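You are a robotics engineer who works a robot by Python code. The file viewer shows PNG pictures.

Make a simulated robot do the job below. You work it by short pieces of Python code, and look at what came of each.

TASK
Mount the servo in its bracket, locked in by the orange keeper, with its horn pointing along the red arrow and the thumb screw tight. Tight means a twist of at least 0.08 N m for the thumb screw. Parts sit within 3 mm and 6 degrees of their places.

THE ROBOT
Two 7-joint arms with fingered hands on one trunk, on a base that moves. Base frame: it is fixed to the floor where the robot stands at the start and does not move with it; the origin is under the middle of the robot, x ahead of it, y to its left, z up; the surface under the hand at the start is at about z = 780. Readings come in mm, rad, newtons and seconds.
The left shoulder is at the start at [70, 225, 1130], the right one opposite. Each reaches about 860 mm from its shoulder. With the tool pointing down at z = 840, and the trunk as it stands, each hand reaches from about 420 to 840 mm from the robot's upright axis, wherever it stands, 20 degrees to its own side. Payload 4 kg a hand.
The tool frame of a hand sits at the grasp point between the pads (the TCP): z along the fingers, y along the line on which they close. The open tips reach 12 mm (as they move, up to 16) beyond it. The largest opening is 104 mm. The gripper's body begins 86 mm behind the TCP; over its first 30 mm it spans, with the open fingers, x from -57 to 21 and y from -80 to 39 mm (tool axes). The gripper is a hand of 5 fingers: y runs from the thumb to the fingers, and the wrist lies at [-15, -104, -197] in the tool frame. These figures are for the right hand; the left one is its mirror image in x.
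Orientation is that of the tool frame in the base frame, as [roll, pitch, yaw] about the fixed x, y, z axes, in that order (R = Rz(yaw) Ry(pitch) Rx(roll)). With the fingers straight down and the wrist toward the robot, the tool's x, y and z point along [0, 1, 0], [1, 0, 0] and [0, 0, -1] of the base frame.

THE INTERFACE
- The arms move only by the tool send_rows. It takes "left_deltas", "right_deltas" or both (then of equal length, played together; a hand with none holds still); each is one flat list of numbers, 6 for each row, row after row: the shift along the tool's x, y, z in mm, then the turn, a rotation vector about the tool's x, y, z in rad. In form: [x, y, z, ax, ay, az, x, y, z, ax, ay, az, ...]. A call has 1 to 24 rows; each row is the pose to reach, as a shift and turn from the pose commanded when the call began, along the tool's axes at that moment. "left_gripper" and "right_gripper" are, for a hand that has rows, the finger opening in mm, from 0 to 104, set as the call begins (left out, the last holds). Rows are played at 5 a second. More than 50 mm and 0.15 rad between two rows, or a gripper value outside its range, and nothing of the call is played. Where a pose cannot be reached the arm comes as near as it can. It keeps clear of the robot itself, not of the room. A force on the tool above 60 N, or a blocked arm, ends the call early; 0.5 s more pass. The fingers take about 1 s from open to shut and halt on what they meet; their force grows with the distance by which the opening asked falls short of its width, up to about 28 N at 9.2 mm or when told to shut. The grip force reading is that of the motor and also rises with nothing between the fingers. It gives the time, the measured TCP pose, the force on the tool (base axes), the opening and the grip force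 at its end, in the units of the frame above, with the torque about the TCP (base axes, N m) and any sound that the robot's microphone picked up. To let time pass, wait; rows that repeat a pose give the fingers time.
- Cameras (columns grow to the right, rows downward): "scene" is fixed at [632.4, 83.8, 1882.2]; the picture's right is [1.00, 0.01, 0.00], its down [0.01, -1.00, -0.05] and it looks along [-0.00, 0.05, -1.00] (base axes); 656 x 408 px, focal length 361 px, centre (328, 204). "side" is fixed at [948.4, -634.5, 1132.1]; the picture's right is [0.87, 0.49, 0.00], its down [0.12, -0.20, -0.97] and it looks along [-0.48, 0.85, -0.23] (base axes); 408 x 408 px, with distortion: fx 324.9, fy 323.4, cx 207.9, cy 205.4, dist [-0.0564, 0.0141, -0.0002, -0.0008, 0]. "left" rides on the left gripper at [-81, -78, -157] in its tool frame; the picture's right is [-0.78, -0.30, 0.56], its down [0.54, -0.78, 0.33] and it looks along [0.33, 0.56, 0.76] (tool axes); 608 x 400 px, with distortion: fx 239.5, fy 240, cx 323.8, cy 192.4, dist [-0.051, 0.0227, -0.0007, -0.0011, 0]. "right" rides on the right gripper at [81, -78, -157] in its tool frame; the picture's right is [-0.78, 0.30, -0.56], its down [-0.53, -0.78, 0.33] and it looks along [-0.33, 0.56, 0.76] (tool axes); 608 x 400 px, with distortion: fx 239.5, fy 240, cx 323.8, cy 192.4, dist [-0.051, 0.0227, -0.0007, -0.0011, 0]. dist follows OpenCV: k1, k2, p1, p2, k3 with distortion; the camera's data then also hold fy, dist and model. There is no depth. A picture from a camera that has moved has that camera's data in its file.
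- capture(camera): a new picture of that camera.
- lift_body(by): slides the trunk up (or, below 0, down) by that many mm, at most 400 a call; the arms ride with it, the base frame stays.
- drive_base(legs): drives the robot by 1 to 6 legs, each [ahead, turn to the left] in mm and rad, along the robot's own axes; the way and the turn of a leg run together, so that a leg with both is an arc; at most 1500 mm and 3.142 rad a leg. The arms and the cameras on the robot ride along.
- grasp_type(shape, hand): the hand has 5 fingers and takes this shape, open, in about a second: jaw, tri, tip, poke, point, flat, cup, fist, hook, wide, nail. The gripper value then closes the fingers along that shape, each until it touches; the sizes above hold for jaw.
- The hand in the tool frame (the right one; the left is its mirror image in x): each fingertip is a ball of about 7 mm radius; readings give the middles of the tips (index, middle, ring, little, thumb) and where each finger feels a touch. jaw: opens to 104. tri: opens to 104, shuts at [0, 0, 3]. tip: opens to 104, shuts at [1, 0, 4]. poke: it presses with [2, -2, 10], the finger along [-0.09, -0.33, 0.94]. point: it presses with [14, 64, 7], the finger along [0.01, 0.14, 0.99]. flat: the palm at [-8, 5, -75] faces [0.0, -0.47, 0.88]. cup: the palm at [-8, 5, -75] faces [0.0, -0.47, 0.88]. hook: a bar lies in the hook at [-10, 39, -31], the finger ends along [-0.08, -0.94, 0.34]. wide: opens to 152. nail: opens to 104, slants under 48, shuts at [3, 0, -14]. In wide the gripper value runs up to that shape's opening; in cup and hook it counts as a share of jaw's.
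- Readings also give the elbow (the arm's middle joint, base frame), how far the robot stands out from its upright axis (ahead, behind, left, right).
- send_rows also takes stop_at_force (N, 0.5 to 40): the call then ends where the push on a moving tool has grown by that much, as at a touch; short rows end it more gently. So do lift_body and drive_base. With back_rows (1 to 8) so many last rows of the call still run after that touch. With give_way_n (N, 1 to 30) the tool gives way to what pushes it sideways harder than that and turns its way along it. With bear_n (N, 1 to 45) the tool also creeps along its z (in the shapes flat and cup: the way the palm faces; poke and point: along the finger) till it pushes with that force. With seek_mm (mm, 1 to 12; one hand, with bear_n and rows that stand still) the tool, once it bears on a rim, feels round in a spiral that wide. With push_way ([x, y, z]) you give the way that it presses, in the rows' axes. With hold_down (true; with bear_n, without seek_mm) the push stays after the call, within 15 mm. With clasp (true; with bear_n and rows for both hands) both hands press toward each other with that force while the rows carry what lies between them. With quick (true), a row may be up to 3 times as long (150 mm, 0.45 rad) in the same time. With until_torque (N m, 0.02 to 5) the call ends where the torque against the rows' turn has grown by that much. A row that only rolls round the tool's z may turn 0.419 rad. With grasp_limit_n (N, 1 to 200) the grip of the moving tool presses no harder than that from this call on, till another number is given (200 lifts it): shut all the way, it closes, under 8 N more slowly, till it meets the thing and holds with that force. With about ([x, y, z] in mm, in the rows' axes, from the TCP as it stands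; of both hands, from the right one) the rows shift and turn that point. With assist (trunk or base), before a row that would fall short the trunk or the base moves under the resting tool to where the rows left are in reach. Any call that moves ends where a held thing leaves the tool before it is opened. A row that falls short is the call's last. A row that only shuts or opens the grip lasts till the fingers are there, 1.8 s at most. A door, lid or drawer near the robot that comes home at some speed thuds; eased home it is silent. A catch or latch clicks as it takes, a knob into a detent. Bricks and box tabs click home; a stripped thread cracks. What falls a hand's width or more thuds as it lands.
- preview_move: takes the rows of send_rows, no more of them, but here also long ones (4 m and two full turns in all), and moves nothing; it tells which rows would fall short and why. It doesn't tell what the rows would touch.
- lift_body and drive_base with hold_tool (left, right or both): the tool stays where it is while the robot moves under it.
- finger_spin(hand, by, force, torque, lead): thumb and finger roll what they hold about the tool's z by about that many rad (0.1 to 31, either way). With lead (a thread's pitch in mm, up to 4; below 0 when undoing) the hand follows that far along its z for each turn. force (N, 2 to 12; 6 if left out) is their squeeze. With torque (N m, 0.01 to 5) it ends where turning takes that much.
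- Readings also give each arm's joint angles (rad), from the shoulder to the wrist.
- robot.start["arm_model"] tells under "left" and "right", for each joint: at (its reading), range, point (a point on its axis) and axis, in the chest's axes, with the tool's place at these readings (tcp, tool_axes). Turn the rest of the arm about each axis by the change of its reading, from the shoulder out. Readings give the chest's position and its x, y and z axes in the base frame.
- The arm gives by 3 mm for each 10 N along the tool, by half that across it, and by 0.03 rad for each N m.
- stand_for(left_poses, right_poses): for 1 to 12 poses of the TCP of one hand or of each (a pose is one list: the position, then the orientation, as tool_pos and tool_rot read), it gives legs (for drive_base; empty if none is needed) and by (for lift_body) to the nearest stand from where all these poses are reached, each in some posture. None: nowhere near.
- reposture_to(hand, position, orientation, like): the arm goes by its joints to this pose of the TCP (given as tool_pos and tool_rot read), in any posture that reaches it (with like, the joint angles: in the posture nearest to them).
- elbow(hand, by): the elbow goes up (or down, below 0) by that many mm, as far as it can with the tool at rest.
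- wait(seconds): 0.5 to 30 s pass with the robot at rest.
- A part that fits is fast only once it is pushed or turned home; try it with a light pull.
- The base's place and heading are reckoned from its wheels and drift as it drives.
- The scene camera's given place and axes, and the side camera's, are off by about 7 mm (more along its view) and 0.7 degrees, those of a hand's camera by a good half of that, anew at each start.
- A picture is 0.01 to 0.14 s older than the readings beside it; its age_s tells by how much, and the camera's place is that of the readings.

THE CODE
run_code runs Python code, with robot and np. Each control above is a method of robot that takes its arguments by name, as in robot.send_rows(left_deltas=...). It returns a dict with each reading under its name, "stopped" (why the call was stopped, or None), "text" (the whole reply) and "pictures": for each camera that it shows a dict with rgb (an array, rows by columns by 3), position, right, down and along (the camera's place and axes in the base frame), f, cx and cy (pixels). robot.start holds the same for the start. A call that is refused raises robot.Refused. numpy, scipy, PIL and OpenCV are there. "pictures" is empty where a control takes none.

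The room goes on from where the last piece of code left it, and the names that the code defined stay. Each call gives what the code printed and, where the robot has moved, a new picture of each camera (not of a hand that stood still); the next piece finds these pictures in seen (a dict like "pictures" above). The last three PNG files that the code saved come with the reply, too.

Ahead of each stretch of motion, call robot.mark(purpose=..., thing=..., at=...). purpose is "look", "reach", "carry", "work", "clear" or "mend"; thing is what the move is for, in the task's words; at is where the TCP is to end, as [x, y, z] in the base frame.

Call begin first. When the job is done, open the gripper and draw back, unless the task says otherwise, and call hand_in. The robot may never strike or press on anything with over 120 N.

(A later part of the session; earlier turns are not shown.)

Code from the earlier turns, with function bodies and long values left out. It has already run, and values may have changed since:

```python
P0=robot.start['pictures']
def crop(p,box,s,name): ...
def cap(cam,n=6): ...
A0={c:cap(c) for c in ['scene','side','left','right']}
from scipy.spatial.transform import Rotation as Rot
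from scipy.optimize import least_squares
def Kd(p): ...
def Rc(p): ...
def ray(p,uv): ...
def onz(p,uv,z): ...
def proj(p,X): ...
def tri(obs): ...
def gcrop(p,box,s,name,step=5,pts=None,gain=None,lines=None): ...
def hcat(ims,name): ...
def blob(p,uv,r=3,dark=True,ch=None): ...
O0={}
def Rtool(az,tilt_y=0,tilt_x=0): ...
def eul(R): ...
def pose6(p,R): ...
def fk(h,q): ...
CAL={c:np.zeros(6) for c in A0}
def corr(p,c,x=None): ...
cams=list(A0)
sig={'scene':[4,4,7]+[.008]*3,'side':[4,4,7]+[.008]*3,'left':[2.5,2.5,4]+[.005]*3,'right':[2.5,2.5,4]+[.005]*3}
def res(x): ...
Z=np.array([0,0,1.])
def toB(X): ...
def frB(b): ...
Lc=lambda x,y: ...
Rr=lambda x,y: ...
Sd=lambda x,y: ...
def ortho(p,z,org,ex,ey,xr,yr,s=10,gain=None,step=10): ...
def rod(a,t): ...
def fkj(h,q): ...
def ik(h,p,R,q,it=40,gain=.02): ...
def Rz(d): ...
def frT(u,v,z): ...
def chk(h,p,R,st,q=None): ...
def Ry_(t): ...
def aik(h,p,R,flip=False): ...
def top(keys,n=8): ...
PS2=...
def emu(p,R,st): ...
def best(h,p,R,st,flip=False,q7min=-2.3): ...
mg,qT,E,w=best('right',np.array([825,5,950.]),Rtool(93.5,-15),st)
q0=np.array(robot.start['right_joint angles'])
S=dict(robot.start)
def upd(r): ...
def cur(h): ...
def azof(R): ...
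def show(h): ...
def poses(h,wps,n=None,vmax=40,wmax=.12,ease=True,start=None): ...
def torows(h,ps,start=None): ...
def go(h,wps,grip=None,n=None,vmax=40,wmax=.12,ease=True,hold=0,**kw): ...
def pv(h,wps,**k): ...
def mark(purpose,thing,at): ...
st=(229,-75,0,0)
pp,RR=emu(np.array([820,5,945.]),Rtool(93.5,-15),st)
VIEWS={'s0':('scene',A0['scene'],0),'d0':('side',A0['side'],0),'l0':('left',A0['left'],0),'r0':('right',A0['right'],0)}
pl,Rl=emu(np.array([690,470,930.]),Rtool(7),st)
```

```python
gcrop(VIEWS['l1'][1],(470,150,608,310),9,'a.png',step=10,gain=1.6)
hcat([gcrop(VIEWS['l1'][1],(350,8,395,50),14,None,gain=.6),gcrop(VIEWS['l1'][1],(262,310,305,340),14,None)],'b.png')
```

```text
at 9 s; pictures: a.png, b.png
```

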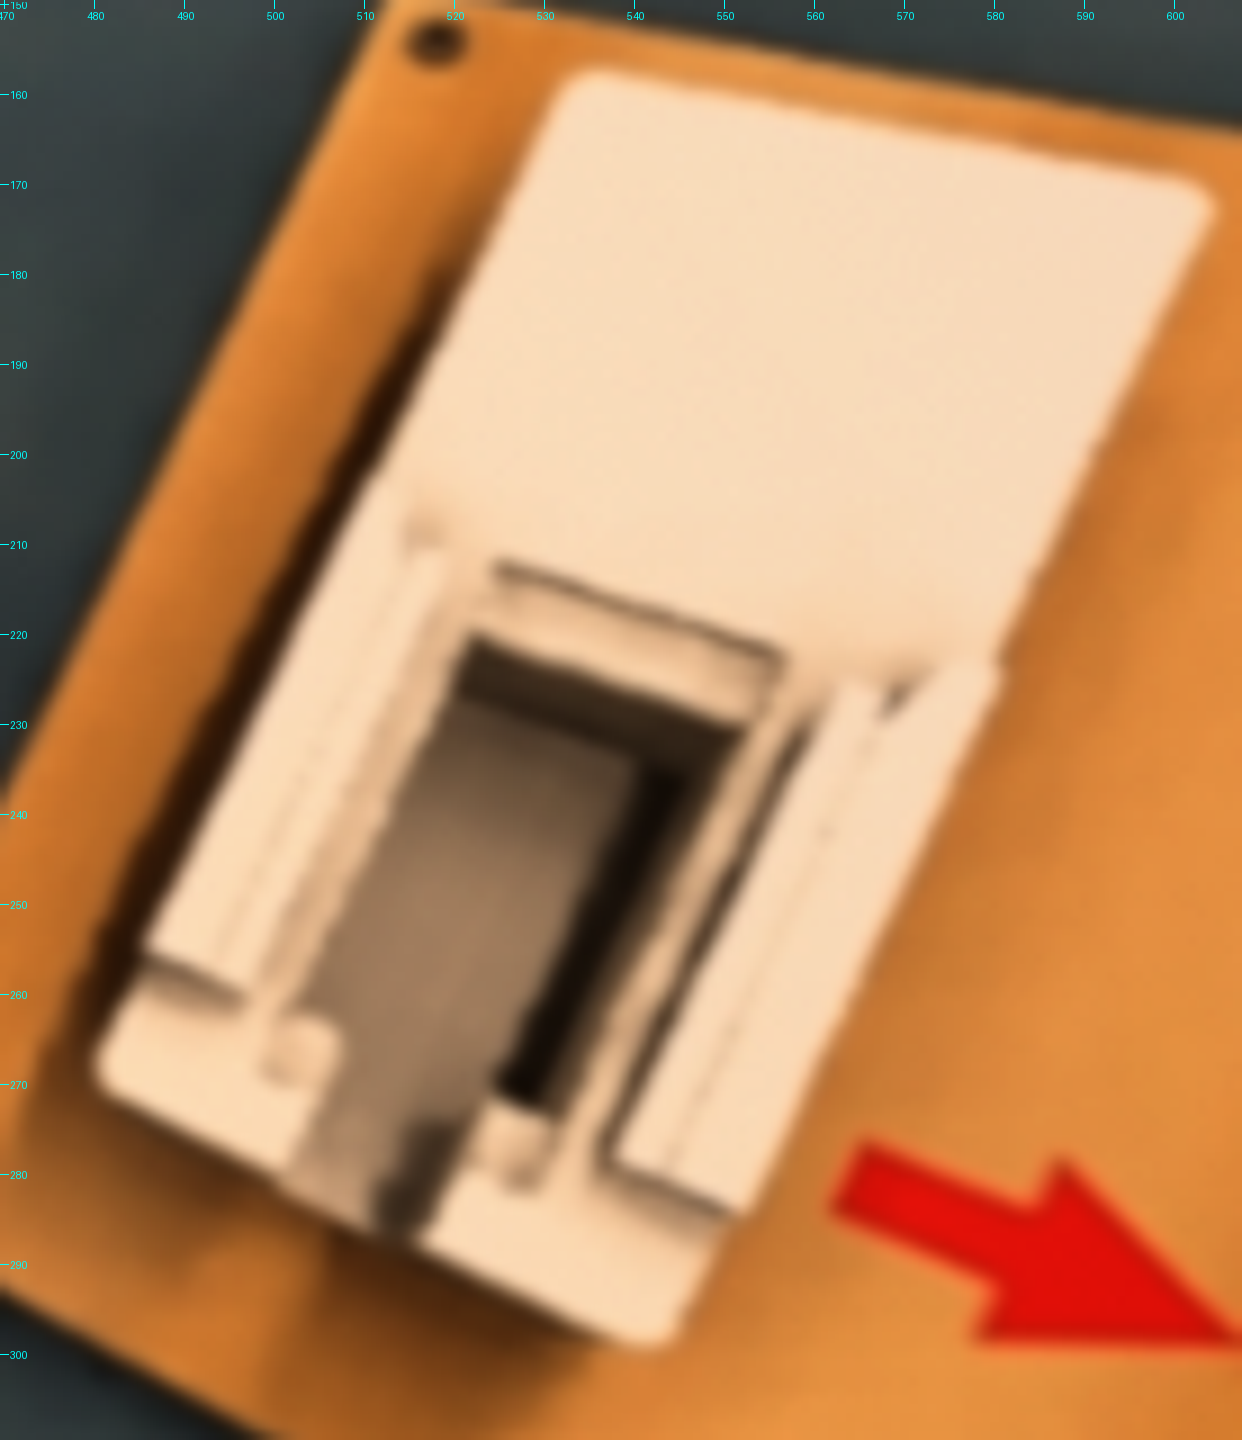

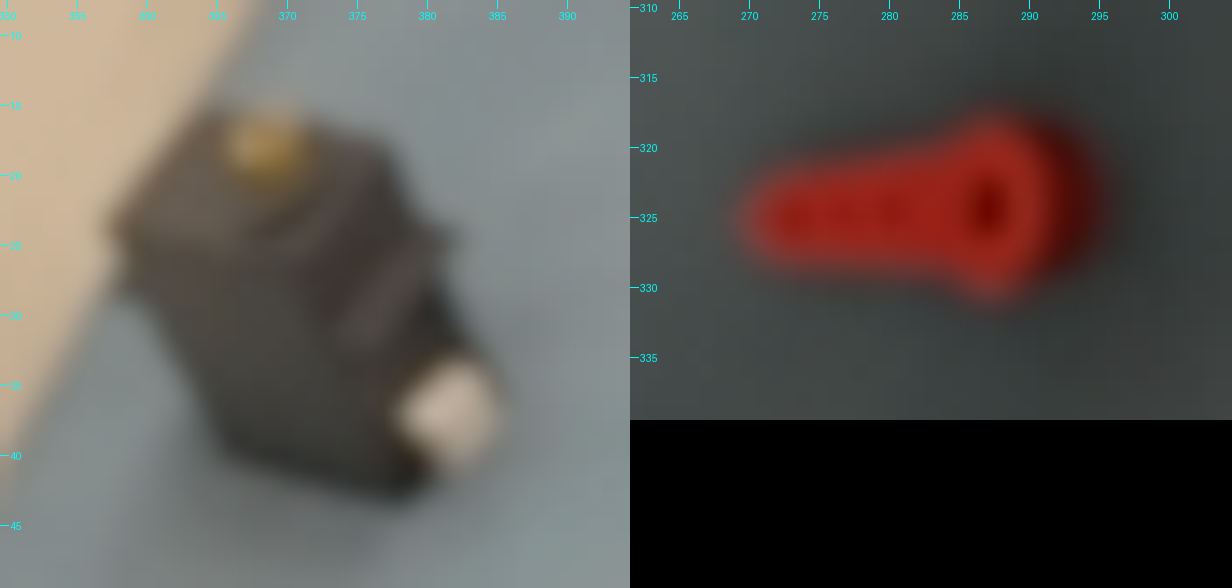

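```python
mark('reach','servo',[820,-15,945])
r=upd(robot.drive_base(legs=[[185,-0.12],[65,0.45]])); print(r['text'])
VIEWS['r2']=('right',cap('right'),1); VIEWS['l2']=('left',cap('left'),1)
```

```text
time_s: 12.0
left_tool_pos: [709.3, 437.0, 928.9]
left_tool_rot: [3.138, -0.002, 1.662]
left_contact_force: [0.6, -0.7, 0.5]
left_torque: [0.0, 0.02, -0.02]
left_gripper_width: 61.7
left_gripper_force: 0.1
left_shape: tip
left_fingertips: [[-0.1, 36.8, 3.5], [9.8, -3.9, -47.2], [25.2, -7.6, -54.5], [35.0, -8.4, -62.0], [-0.1, -38.1, 3.1]]
left_joint angles: [0.82, 0.813, -0.534, 1.831, 0.911, -1.471, 0.353]
left_elbow: [335.4, 511.0, 983.6]
right_tool_pos: [821.6, -32.7, 945.4]
right_tool_rot: [-3.14, 0.263, -3.115]
right_contact_force: [-0.1, 0.5, 0.6]
right_torque: [-0.01, 0.01, 0.01]
right_gripper_width: 102.0
right_gripper_force: 0.1
right_shape: tri
right_fingertips: [[8.1, 58.2, 2.9], [-9.0, 59.1, 3.8], [-25.2, -6.7, -54.4], [-36.2, -8.3, -61.2], [0.1, -60.8, 1.3]]
right_joint angles: [0.918, 0.913, -0.675, 1.887, 1.419, -1.325, -0.607]
right_elbow: [636.8, -378.6, 1013.1]
trunk travel left (down, up): [-625.0, 315.0]
robot x, y, heading: [248.5, -2.1, 0.327]
stands out: [636.0, 270.0, 539.0, 560.0]
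chest position: [245.5, -5.3, 1131.1]
chest axes: [[0.9461, 0.3238, 0.0004], [-0.3238, 0.9461, 0.0006], [-0.0001, -0.0007, 1.0]]
at 12 s; pictures: scene, right, left, side
```

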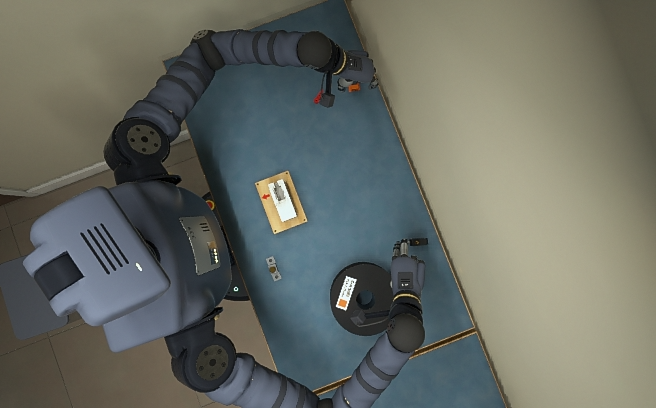

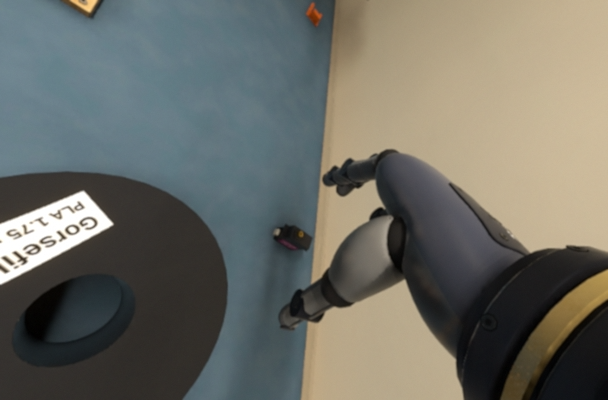

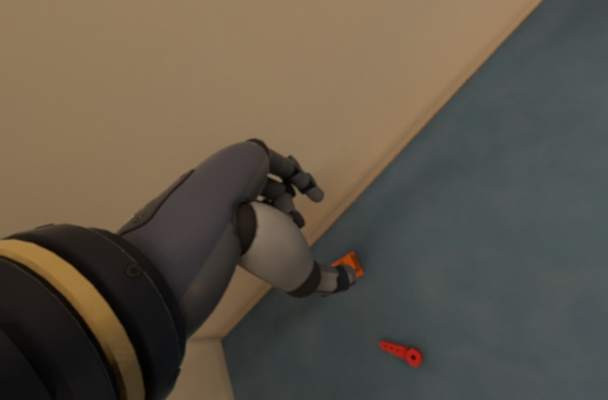

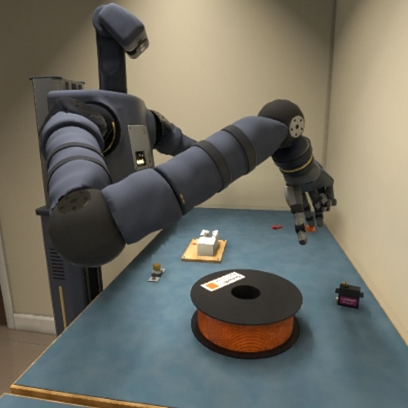

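```python
hcat([gcrop(VIEWS['r2'][1],(265,215,320,260),14,None,gain=.6),gcrop(VIEWS['r2'][1],(298,0,332,34),14,None)],'a.png')
hcat([gcrop(VIEWS['r2'][1],(60,0,110,25),10,None),gcrop(VIEWS['r2'][1],(65,182,125,235),10,None)],'b.png')
hcat([gcrop(VIEWS['l2'][1],(372,332,432,375),12,None),gcrop(VIEWS['l2'][1],(325,243,372,298),12,None)],'c.png')
```

```text
at 12 s; pictures: a.png, b.png, c.png
```

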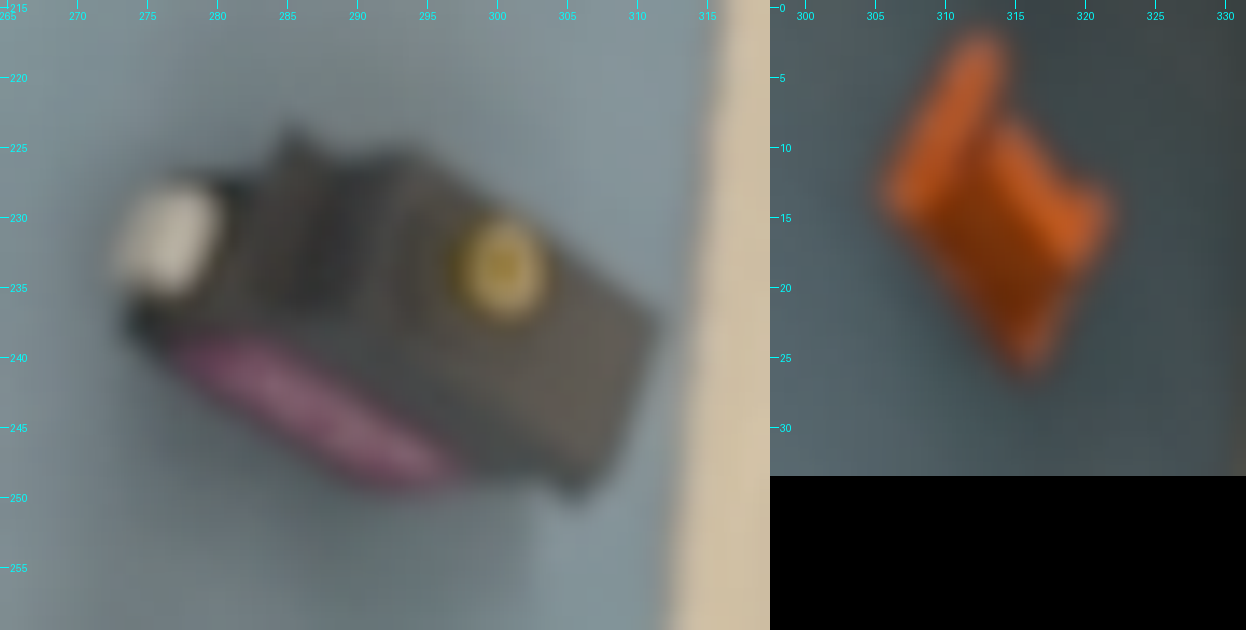

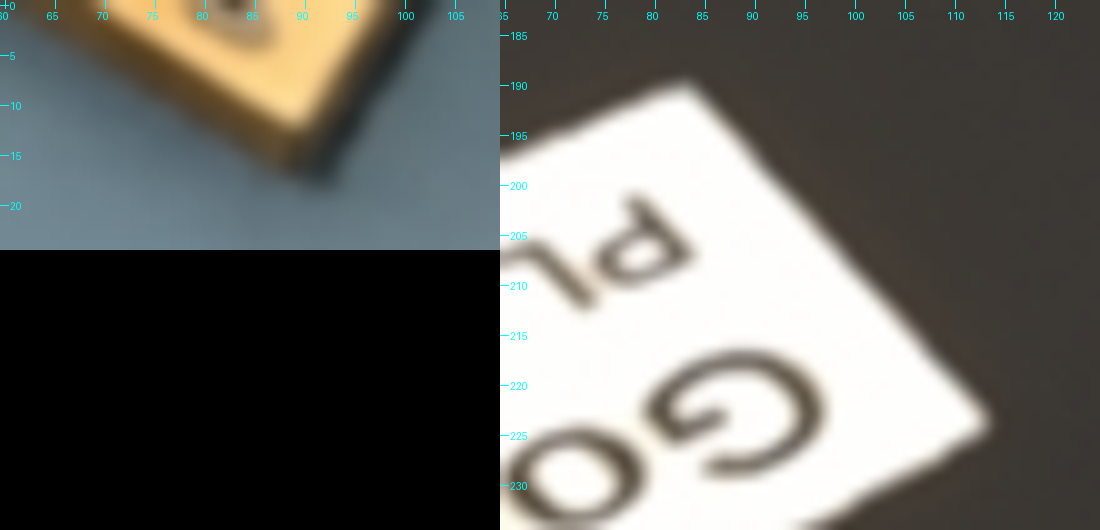

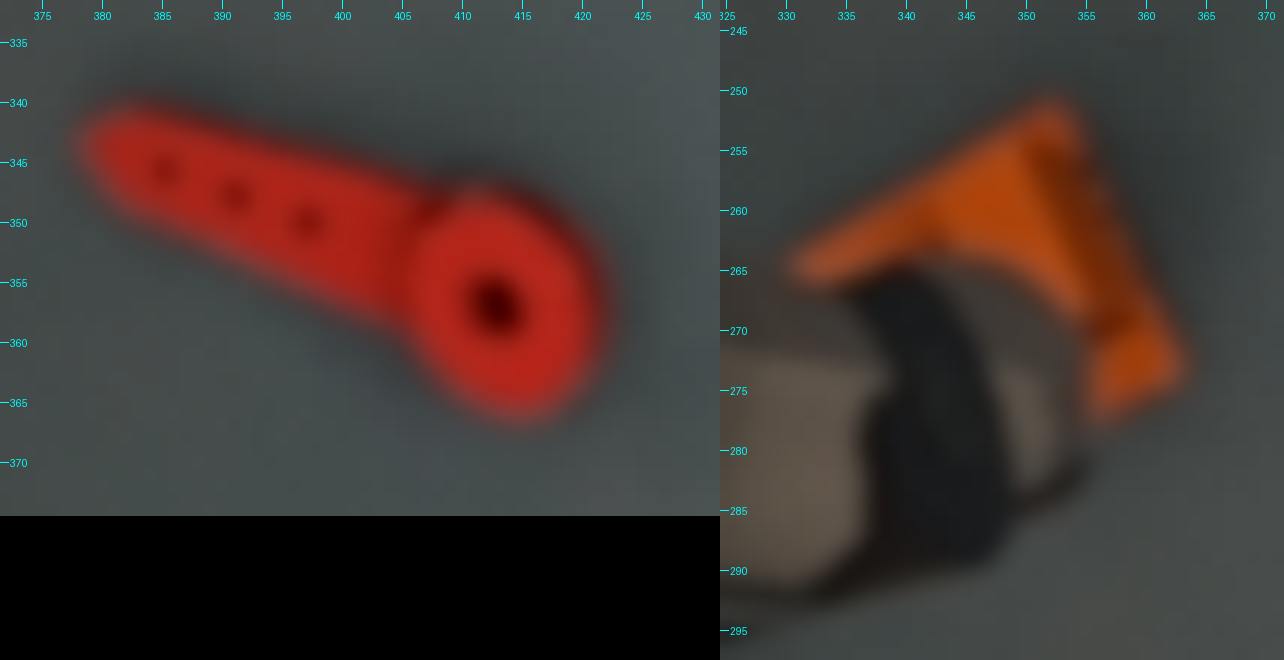

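```python
OBS={}
for (c,k),uv in O0.items(): OBS[{'scene':'s0','side':'d0','left':'l0','right':'r0'}[c],k]=(np.array(uv),.25 if k in 'ABCD' or k=='or' else .5)
def ob(v,k,uv,s=.4,r=None,**kw):
    uv=np.array(uv,float)
    if r: uv=blob(VIEWS[v][1],uv,r,**kw)
    OBS[v,k]=(uv,s); return uv
print(ob('r1','D',(234.2,57.4),.25,3,ch=(1,0,0)),ob('r1','C',(282.7,77.7),.25,2.6,ch=(1,0,0)),ob('r1','H1',(206.5,99),.3,5),ob('r1','H2',(210.3,136),.3,5))
print(ob('r0','H1',(206.5,298.8),.3,4),ob('r0','H2',(235.5,299),.3,3.5))
print(ob('l1','C',(517.8,154.2),.3,5,ch=(1,0,0)),ob('l1','B',(458.5,279),.3,5,ch=(1,0,0)),ob('l1','A',(579.5,344),.3,7,ch=(1,0,0)))
ob('l1','shaft',(368.7,18.2),.5); ob('l1','horn',(287,324.4),.3,2.5,ch=(1,0,0)); ob('l2','horn',(412.8,357),.3,4,ch=(1,0,0))
ob('r2','shaft',(300.7,233.6),.3); ob('r2','l1',(83.2,189.2),.5); ob('r2','l2',(114,223.9),.5); ob('r2','C',(82.8,-0.7),.8); ob('r2','keep',(317.3,13.2),.6)
ob('r1','or',(337.5,218.5),1.0)
del OBS['r0','screw'],OBS['s0','screw'],OBS['d0','screw']
VC={}
def vcam(v,cal=None,dr=None,dv=None):
    c,p,stn=VIEWS[v]; x=(CAL if cal is None else cal)[c].copy()
    if dv is not None: x=x+dv
    q=corr(p,c,x); dr=DR if dr is None else dr
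    if stn in dr:
        d=dr[stn]; Rr_=rod(Z,d[2]); o=np.array([500,100,0.]); q['position']=o+Rr_@(q['position']-o)+[d[0],d[1],0]
        for k in('right','down','along'): q[k]=Rr_@q[k]
    return q
DR={0:np.zeros(3)}; LM={}; EXTRA=[]
def ba(verbose=True):
    global CAL,DR,LM,VC
    cnt={}
    for v,k in OBS: cnt[k]=cnt.get(k,0)+1
    names=sorted(k for k in cnt if cnt[k]>1); vs=[v for v in VIEWS if VIEWS[v][0] in('left','right') and any(a==v for a,k in OBS)]; stn=list(DR)
    X0=np.array([LM[k] if k in LM else tri([(vcam(v),OBS[v,kk][0]) for v,kk in OBS if kk==k])[0] for k in names])
    def un(x):
        cal={c:x[6*i:6*i+6] for i,c in enumerate(cams)}; o=24; dr={s_:x[o+3*i:o+3*i+3] for i,s_ in enumerate(stn)}; o+=3*len(stn)
        dv={v:x[o+6*i:o+6*i+6] for i,v in enumerate(vs)}; o+=6*len(vs); return cal,dr,dv,dict(zip(names,x[o:].reshape(-1,3)))
    def res(x,pr=False):
        cal,dr,dv,X=un(x); r=[]; cs={v:vcam(v,cal,dr,dv.get(v)) for v in {a for a,k in OBS}}
        for v in sorted(cs):
            ks=[k for a,k in OBS if a==v and k in X]
            if not ks: continue
            e=proj(cs[v],[X[k] for k in ks])-np.array([OBS[v,k][0] for k in ks]); r+=list((e/np.array([OBS[v,k][1] for k in ks])[:,None]).ravel())
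            if pr: print(v,{k:np.round(a,1).tolist() for k,a in zip(ks,e)})
        for c in cams: r+=list(cal[c]/sig[c])
        for s_ in stn: r+=list(dr[s_]/[8,8,.015])
        for v in vs: r+=list(dv[v]/np.array([.25,.25,.25,.001,.001,.001]))
        r+=[(X[k][2]-X['A'][2])/.1 for k in 'BCD']+[(X[k][2]-X['or'][2])/.2 for k in ['l1','l2']]+[(X['tc'][2]-780)/5,(X['H1'][2]-X['H2'][2])/.1]
        r+=list((X['A']+X['C']-X['B']-X['D'])[:2]/.1)+[((X['A']-X['B'])@(X['C']-X['B']))/150/.1]
        for f in EXTRA: r+=list(f(X,cal,cs))
        return np.array(r)
    x0=np.r_[np.concatenate([CAL[c] for c in cams]),np.concatenate([DR[s_] for s_ in stn]),np.zeros(6*len(vs)),X0.ravel()]
    s=least_squares(res,x0,x_scale='jac',loss='soft_l1',f_scale=2,max_nfev=25); CAL,DR,dv,LM=un(s.x)
    cov=np.linalg.inv(s.jac.T@s.jac); sd=un(np.sqrt(np.diag(cov)))
    VC={v:vcam(v,dv=dv.get(v)) for v in VIEWS}
    if verbose:
        print('cost',s.cost,len(s.fun)); res(s.x,True)
        for c in cams: print(c,CAL[c][:3],np.degrees(CAL[c][3:]),'sd',sd[0][c][:3],np.degrees(sd[0][c][3:]))
        print('drift',{k:(v[:2],np.degrees(v[2])) for k,v in DR.items()})
        for k in names: print(k,LM[k],sd[3][k])
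ba()
```

```text
[234.39  57.7 ] [282.96  77.99] [207.05  99.3 ] [210.45 135.68]
[206.51 298.52] [235.55 298.64]
[518.24 154.15] [457.82 278.88] [579.32 344.64]
cost 15.887097500624382 181
d0 {'A': [-0.1, 0.2], 'B': [0.1, 0.3], 'C': [0.1, -0.1], 'D': [-0.0, -0.2], 'shaft': [0.1, 0.1], 'horn': [-0.0, -0.6], 'keep': [-0.6, -0.2], 'or': [-0.1, 0.0], 'l1': [0.1, 0.1], 'l2': [0.0, -0.1], 'tc': [0.0, -0.1]}
l0 {'A': [0.0, 0.1], 'B': [-0.0, -0.1], 'C': [-0.1, -0.0], 'shaft': [0.4, 0.1], 'horn': [0.2, -0.1], 'keep': [-0.3, -0.1]}
l1 {'C': [-0.0, 0.0], 'B': [0.1, 0.1], 'A': [0.0, -0.0], 'shaft': [-0.4, -0.0], 'horn': [0.1, -0.0]}
l2 {'horn': [-0.1, 0.0]}
r0 {'A': [0.0, -0.1], 'B': [-0.0, 0.0], 'C': [-0.0, 0.0], 'D': [0.0, -0.1], 'shaft': [0.0, -0.1], 'or': [0.0, -0.0], 'l1': [0.1, 0.0], 'l2': [0.0, 0.3], 'H1': [0.1, 0.0], 'H2': [-0.1, -0.0]}
r1 {'D': [0.1, -0.2], 'C': [0.1, 0.2], 'H1': [0.0, -0.1], 'H2': [-0.0, 0.1], 'or': [-0.3, -0.6]}
r2 {'shaft': [-0.0, -0.0], 'l1': [-0.0, -0.0], 'l2': [0.2, 0.0], 'C': [-1.2, 0.4], 'keep': [-0.3, 0.4]}
s0 {'A': [0.1, -0.0], 'B': [0.0, -0.1], 'C': [0.0, -0.0], 'D': [-0.1, 0.1], 'shaft': [-0.2, 0.1], 'horn': [-0.1, 0.1], 'keep': [0.0, -0.0], 'or': [0.1, -0.1], 'l1': [0.0, -0.0], 'l2': [-0.4, 0.2], 'tc': [-0.0, 0.0]}
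scene [0.64 1.34 8.36] [-0.34  0.2   0.24] sd [3.53 3.61 3.35] [0.2  0.19 0.16]
side [-0.86 -0.08  2.97] [ 0.07 -0.2  -0.28] sd [2.14 2.74 3.  ] [0.14 0.15 0.2 ]
left [ 0.39  5.75 -1.42] [-0.1   0.1   0.01] sd [1.37 1.86 2.02] [0.16 0.16 0.14]
right [ 3.04 -0.65 -1.79] [0.05 0.04 0.14] sd [1.71 1.28 1.98] [0.14 0.16 0.15]
drift {0: (array([-0.63,  0.49]), np.float64(0.053250022140083425))}
A [422.94 194.39 789.55] [1.73 1.66 2.34]
B [509.94 227.97 789.56] [1.53 1.49 2.34]
C [564.03  87.74 789.55] [1.42 1.25 2.34]
D [477.05  54.15 789.51] [1.65 1.44 2.34]
H1 [463.33 -34.24 783.49] [1.84 1.53 2.47]
H2 [481.68 -82.09 783.5 ] [1.87 1.52 2.47]
horn [598.06 450.2  791.05] [1.52 1.85 2.89]
keep [713.47 489.24 800.58] [1.58 2.15 2.91]
l1 [686.31 -69.73 844.51] [1.28 1.13 2.31]
l2 [715.56 -79.9  844.5 ] [1.25 1.12 2.32]
or [ 676.46 -146.43  844.51] [1.51 1.29 2.31]
shaft [891.07  23.65 829.1 ] [1.17 1.02 2.42]
tc [121.78 577.18 777.92] [3.64 3.76 3.47]
at 12 s; pictures: none, as the robot has not moved
```

```python
def circ(p,C,r):
    d=C-p['position']; d/=np.linalg.norm(d); a=np.cross(d,Z); a/=np.linalg.norm(a); b=np.cross(d,a); t=np.linspace(0,2*np.pi,40)
    return proj(p,C+r*(np.cos(t)[:,None]*a+np.sin(t)[:,None]*b))
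def tipsW(h):
    p,R=cur(h); return np.array(S[h+'_fingertips'])@R.T+p
TP={'r2':(cur('right'),np.array(S['right_fingertips'])),'l2':(cur('left'),np.array(S['left_fingertips']))}
T=tipsW('right'); p=VC['r2']
hcat([gcrop(p,(315,155,360,205),14,None,gain=.6,lines=[circ(p,T[i],7) for i in(0,1)]),gcrop(p,(272,285,317,335),14,None,gain=.6,lines=[circ(p,T[4],7)])],'a.png')
T=tipsW('left'); p=VC['l2']
hcat([gcrop(p,(285,162,330,212),14,None,gain=.6,lines=[circ(p,T[i],7) for i in(0,)]),gcrop(p,(318,252,363,302),14,None,gain=.6,lines=[circ(p,T[4],7)])],'b.png')
def boxl(o,ex,ey,x,y,z):
    c=lambda i,j,k:o+ex*x[i]+ey*y[j]+Z*z[k]
    return [[c(0,0,k),c(1,0,k),c(1,1,k),c(0,1,k),c(0,0,k)] for k in(0,1)]+[[c(i,j,0),c(i,j,1)] for i in(0,1) for j in(0,1)]
def ring(c,r,n=Z):
    a=np.cross(n,[1,.3,0]); a/=np.linalg.norm(a); b=np.cross(n,a); t=np.linspace(0,2*np.pi,30); return c+r*(np.cos(t)[:,None]*a+np.sin(t)[:,None]*b)
def servo_lines(o,a):
    ex=np.array([np.cos(np.radians(a)),np.sin(np.radians(a)),0]); ey=np.cross(Z,ex)
    return boxl(o,ex,ey,(-20,20),(-10,10),(0,38))+boxl(o,ex,ey,(-27,27),(-10,10),(26.5,29))+[ring(o-10*ex+47*Z,3)]
o=np.array([901,24.2,782]); Ls=servo_lines(o,3.5)
hcat([gcrop(VC['r2'],(268,218,318,256),14,None,gain=.6,lines=[proj(VC['r2'],L) for L in Ls]),gcrop(VC['d0'],(330,277,368,312),14,None,gain=.6,lines=[proj(VC['d0'],L) for L in Ls])],'c.png')
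```

```text
at 12 s; pictures: a.png, b.png, c.png
```

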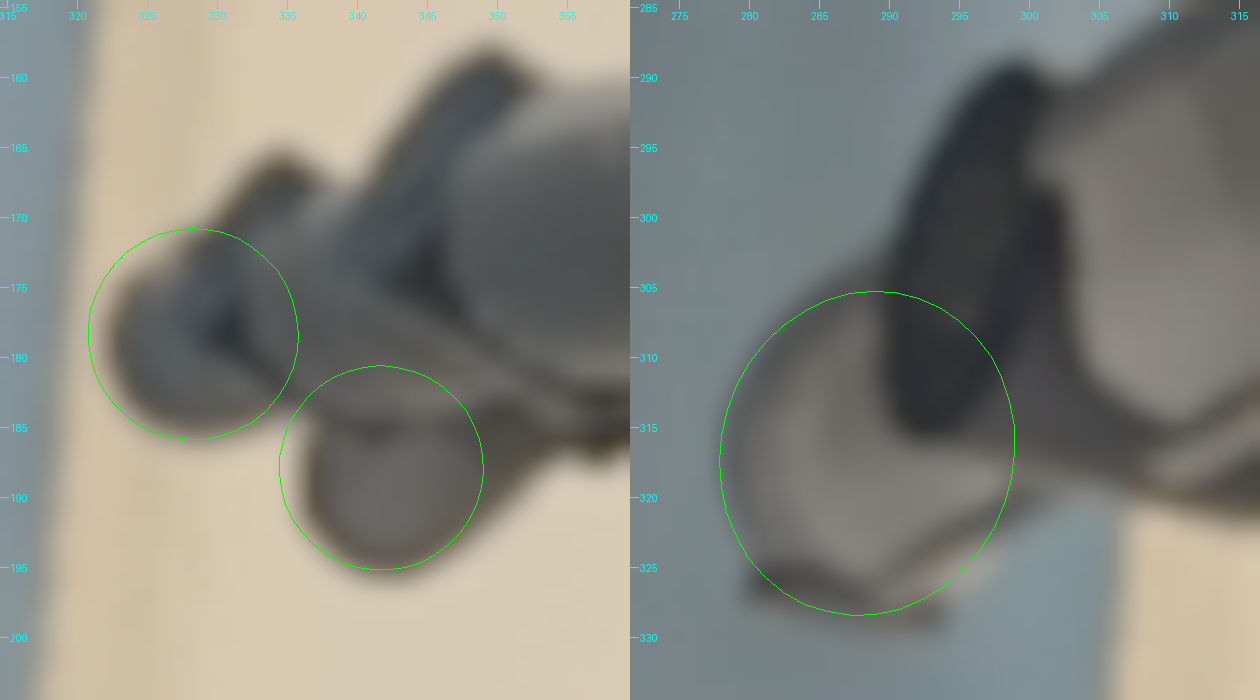

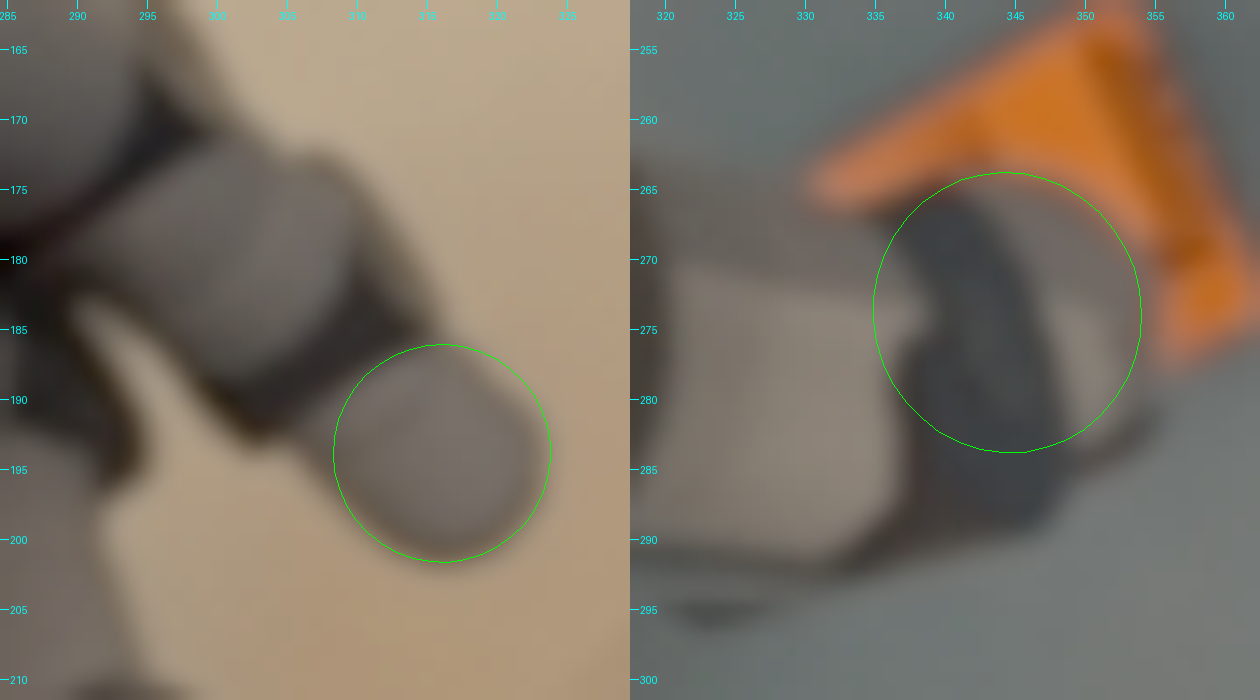

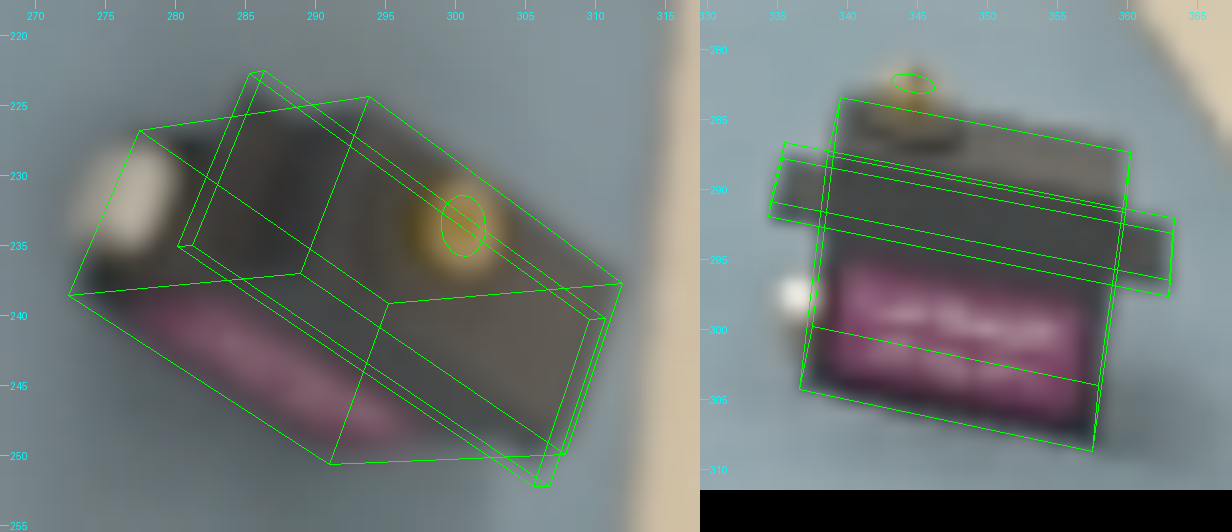

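```python
TIPOBS=[]
def tipob(v,i,uv,s=.6):
    (p,R),T=TP[v]; TIPOBS.append((v,p+R@T[i],np.array(uv),s))
tipob('r2',0,(329.0,179.0)); tipob('r2',1,(342.6,189.2)); tipob('l2',0,(316.1,195.0))
EXTRA=[lambda X,cal,cs:np.concatenate([(proj(corr(VIEWS[v][1],VIEWS[v][0],cal[VIEWS[v][0]]),P)[0]-uv)/s_ for v,P,uv,s_ in TIPOBS])]
ba(False); print(CAL,LM['shaft'],LM['A'])
sa=3.5; ex=np.array([np.cos(np.radians(sa)),np.sin(np.radians(sa)),0])
sc_=LM['shaft']+10*ex; sc_[2]=LM['shaft'][2]-9   # centre of the top face
Rg=Rtool(90+sa,-15); pg=sc_+[0,0,-2.6]-1.5*ex
pre=pg+[-6,0,30]; print(pg,pre)
pv('right',[(pre,Rg),(pg,Rg)])
mark('reach','servo',pg)
r=go('right',[(pre+[-12,-8,30],Rg),(pre,Rg)],grip=46,vmax=30); print(S['right_fingertips'])
def snap(name,h,stn=1,n=5):
    VIEWS[name]=(h,cap(h,n),stn); VC[name]=vcam(name)
    if h in('left','right'): TP[name]=(cur(h),np.array(S[h+'_fingertips']))
    return VC[name]
p=snap('r3','right'); Ls=servo_lines(sc_-38*Z,sa)
gcrop(p,(260,180,360,280),11,'a.png',gain=.6,lines=[proj(p,L) for L in Ls])
```

```text
{'scene': array([ 0.69,  1.39,  9.89, -0.01,  0.  ,  0.01]), 'side': array([-1.68,  0.28,  4.03,  0.  , -0.  , -0.  ]), 'left': array([ 0.16,  5.1 , -0.34, -0.  ,  0.  ,  0.  ]), 'right': array([ 1.97, -1.72, -0.99, -0.  ,  0.  ,  0.  ])} [890.55  23.94 828.62] [423.45 195.53 789.02]
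[899.03  24.46 817.02] [893.03  24.46 847.02]
every row is in reach
right fingertips at the last pose, as now bent (base frame): [[890.0, 81.0, 812.0], [906.0, 83.0, 815.0], [910.0, 17.0, 876.0], [920.0, 17.0, 885.0], [904.0, -36.0, 815.0]]
right p [895.6  24.3 845.7] az 93.5 z [0.258, 0.015, -0.966] F [-0.4, 0.1, -0.2] T [0.01, 0.0, -0.02] w 45.2 gf 0.1 
  q [0.911, 0.654, -0.789, 1.47, 1.306, -1.185, -0.873] elb [655.7, -302.9, 976.5] chest [245.8, -5.4, 1130.1] stopped None
[[8.5, 30.1, 4.2], [-8.8, 29.8, 3.7], [-25.2, -6.7, -54.4], [-35.8, -8.0, -62.0], [-0.3, -31.0, 3.3]]
at 14 s; pictures: scene, right, side, a.png
```

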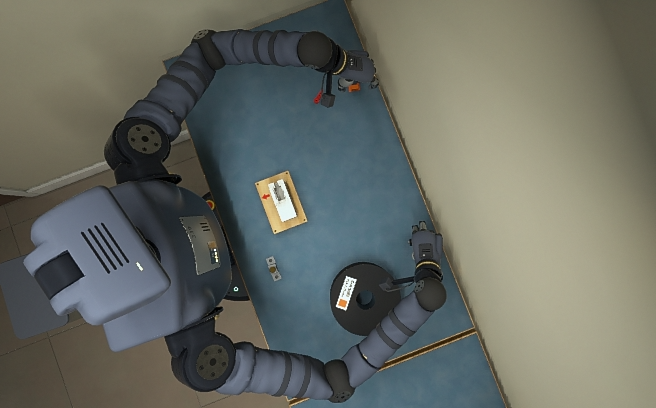

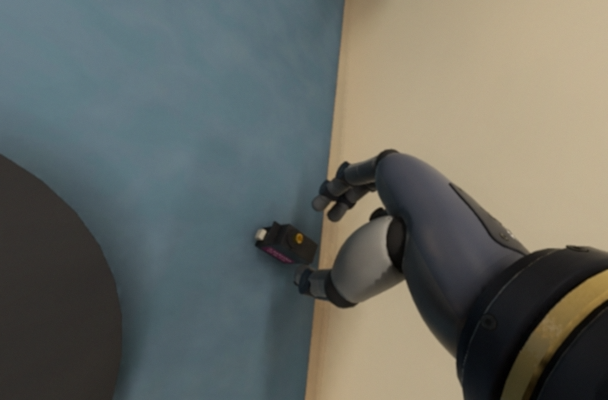

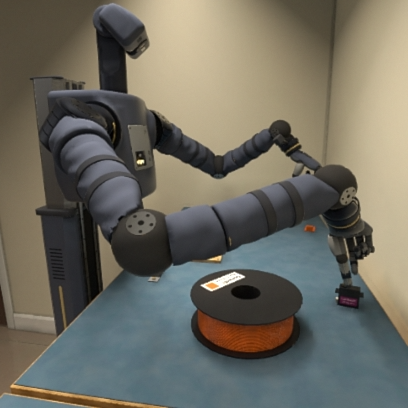

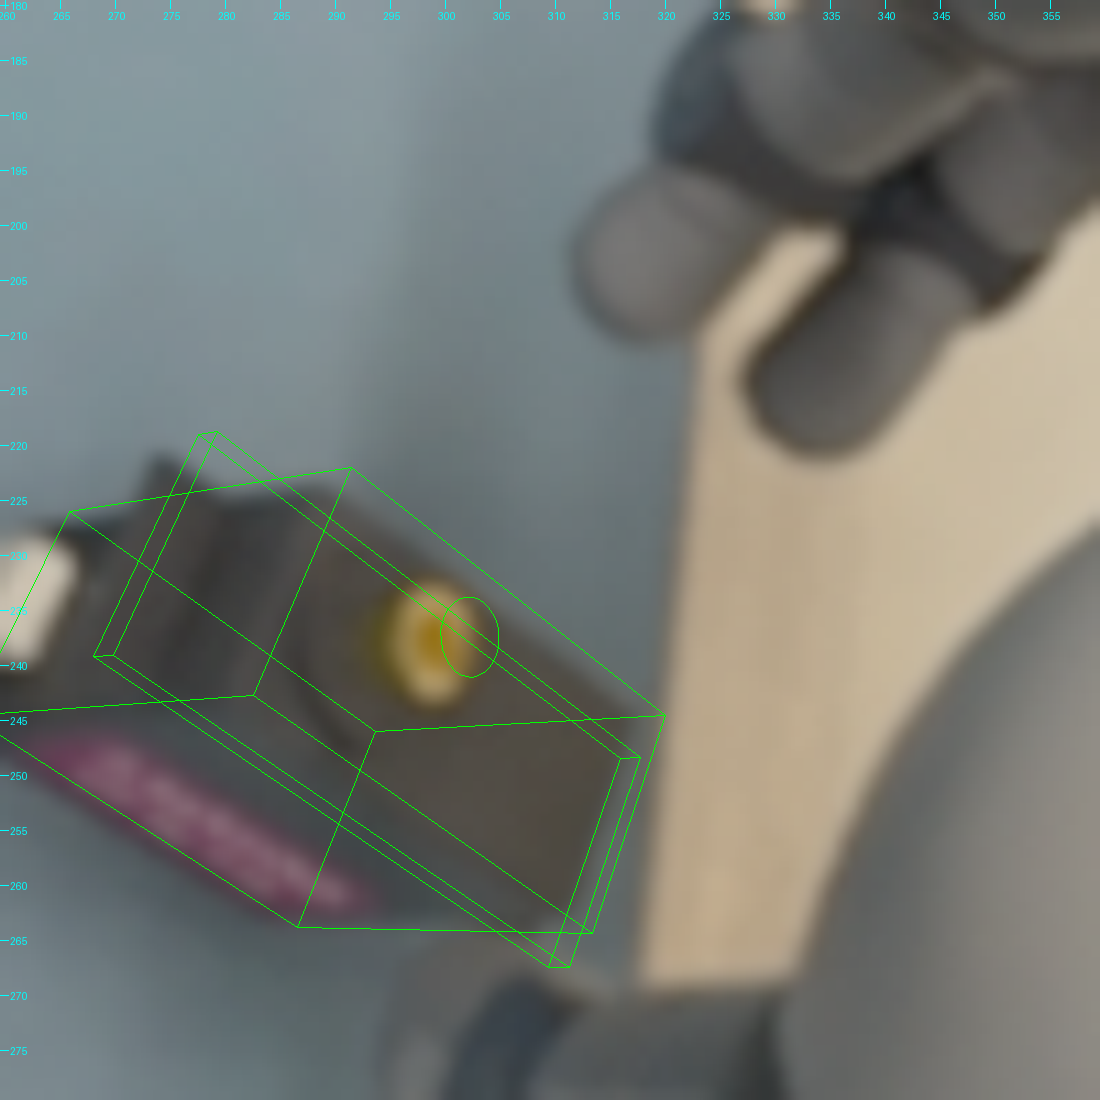

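```python
r=robot.capture(camera='right'); print(r['text']); print(list(r.keys())); print(r['pictures']['right']['position'],VIEWS['r3'][1]['position'])
def snap(name,h,stn=1,n=5):
    VIEWS[name]=(h,cap(h,n),stn); VC[name]=vcam(name); upd(robot.capture(camera=h))
    if h in('left','right'): TP[name]=(cur(h),np.array(S[h+'_fingertips']))
    return VC[name]
p=snap('r3','right'); show('right')
T=tipsW('right')
gcrop(p,(245,180,355,300),10,'a.png',gain=.6,lines=[proj(p,L) for L in Ls]+[circ(p,T[i],6.5) for i in(0,1,4)])
d=snap('d3','side',0); gcrop(d,(320,245,390,315),14,'b.png',gain=.6,lines=[proj(d,L) for L in Ls]+[circ(d,T[i],6.5) for i in(0,1,4)])
```

```text
taken
['stopped', 'text', 'taken', 'pictures']
[779.8 -60.6 975.5] [779.8 -60.6 975.5]
right p [895.6  24.3 845.7] az 93.5 z [0.258, 0.015, -0.966] F [-0.4, 0.1, -0.2] T [0.01, 0.0, -0.02] w 45.2 gf 0.1 
  q [0.911, 0.654, -0.789, 1.47, 1.306, -1.185, -0.873] elb [655.7, -302.9, 976.5] chest [245.8, -5.4, 1130.1] stopped None
at 14 s; pictures: a.png, b.png
```

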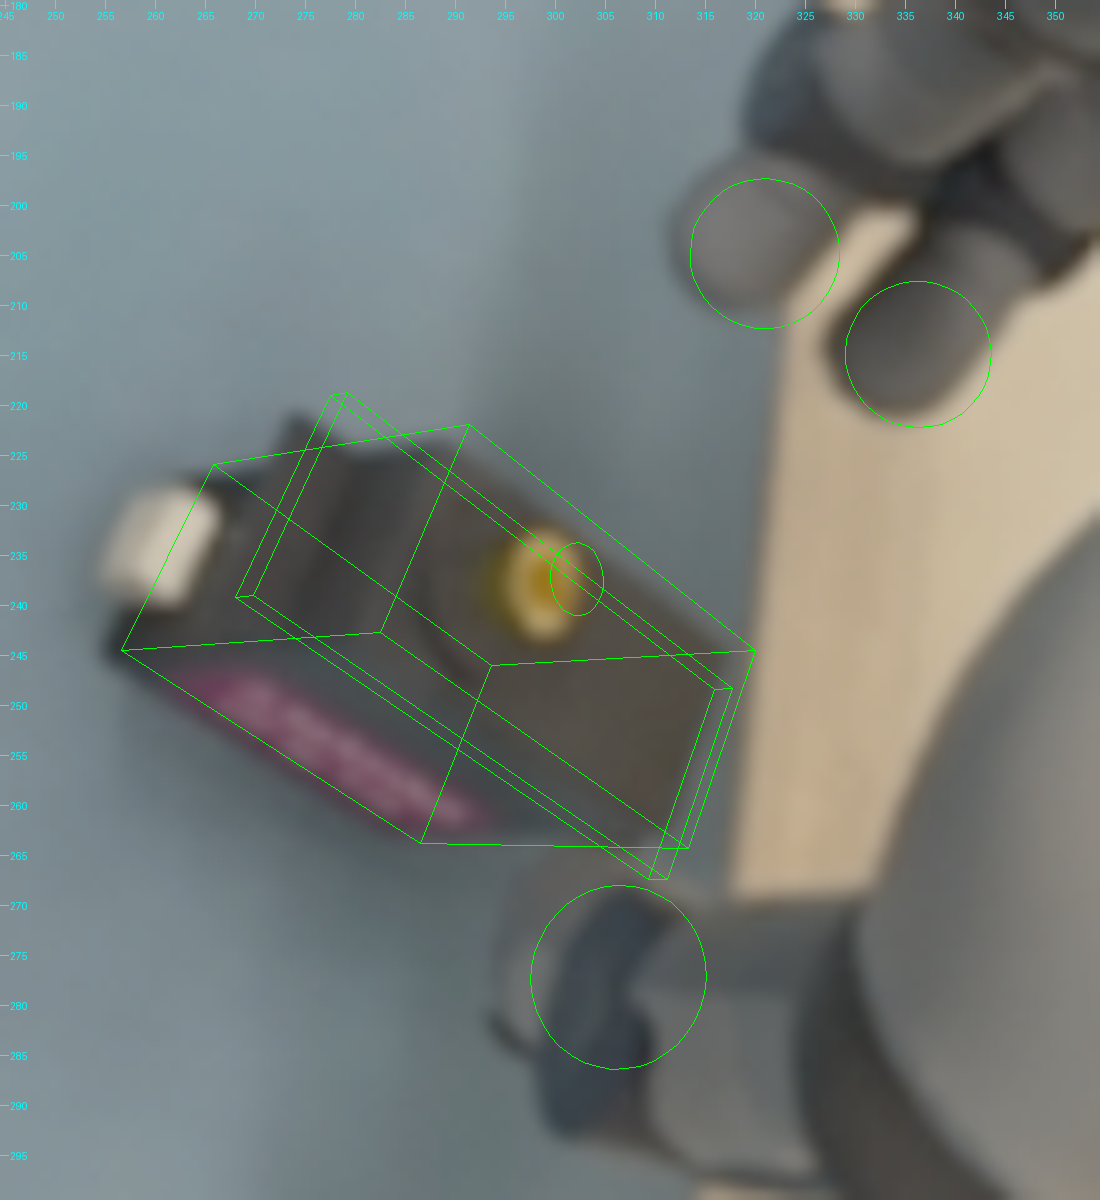

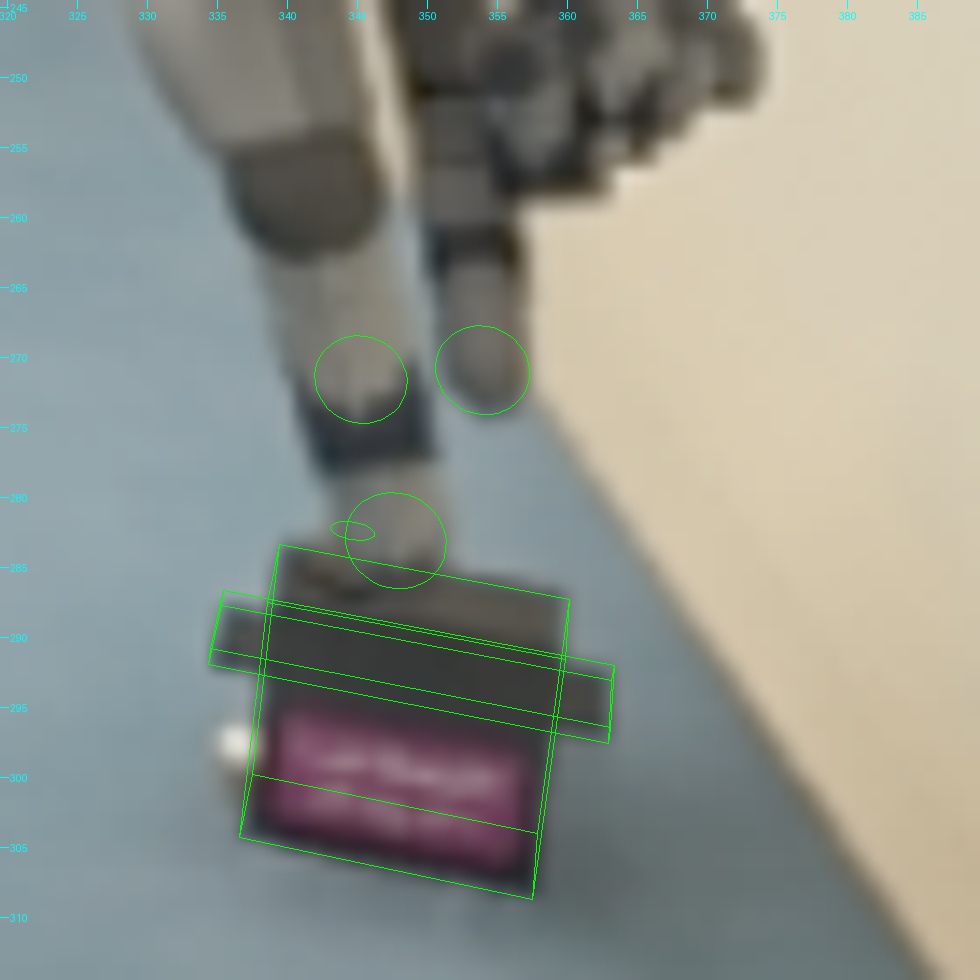

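```python
def on(R): Uu,_,Vt=np.linalg.svd(R); return Uu@Vt
for h,v,pr in [('right','r0',robot.start),('left','l0',robot.start),('right','r2',None),('left','l2',None),('right','r3',None)]:
    if pr: p,R=np.array(pr[h+'_tool_pos']),Rot.from_euler('xyz',pr[h+'_tool_rot']).as_matrix(); c=pr['pictures'][h]
    else: (p,R),_=TP[v]; c=VIEWS[v][1]
    print(v,R.T@(c['position']-p),np.round(Rot.from_matrix(R.T@on(Rc(c))).as_rotvec(),4).tolist())
print(r['pictures']['right']['position'],seen['right']['position'],A0['right']['position'],P0['right']['position'])
print(robot.preview_move(right_deltas=[0,0,0,0,0,0])['text'])
```

```text
r0 [  83.22  -78.34 -158.48] [-0.6722, 0.6731, 2.5084]
l0 [ -78.88  -79.27 -157.37] [-0.6735, -0.6743, -2.5071]
r2 [  80.49  -78.23 -156.38] [-0.677, 0.676, 2.5048]
l2 [ -80.62  -78.53 -158.84] [-0.6731, -0.6715, -2.5062]
r3 [  83.22  -77.7  -156.53] [-0.6775, 0.6708, 2.5071]
[779.8 -60.6 975.5] [779.8 -60.6 975.5] [ 438.3   45.2 1283.3] [ 438.3   45.2 1283.3]
every row is in reach
right fingertips at the last pose, as now bent (base frame): [[885.0, 53.0, 840.0], [902.0, 54.0, 845.0], [904.0, 17.0, 906.0], [913.0, 17.0, 916.0], [897.0, -7.0, 844.0]]
at 14 s; pictures: scene, side
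```

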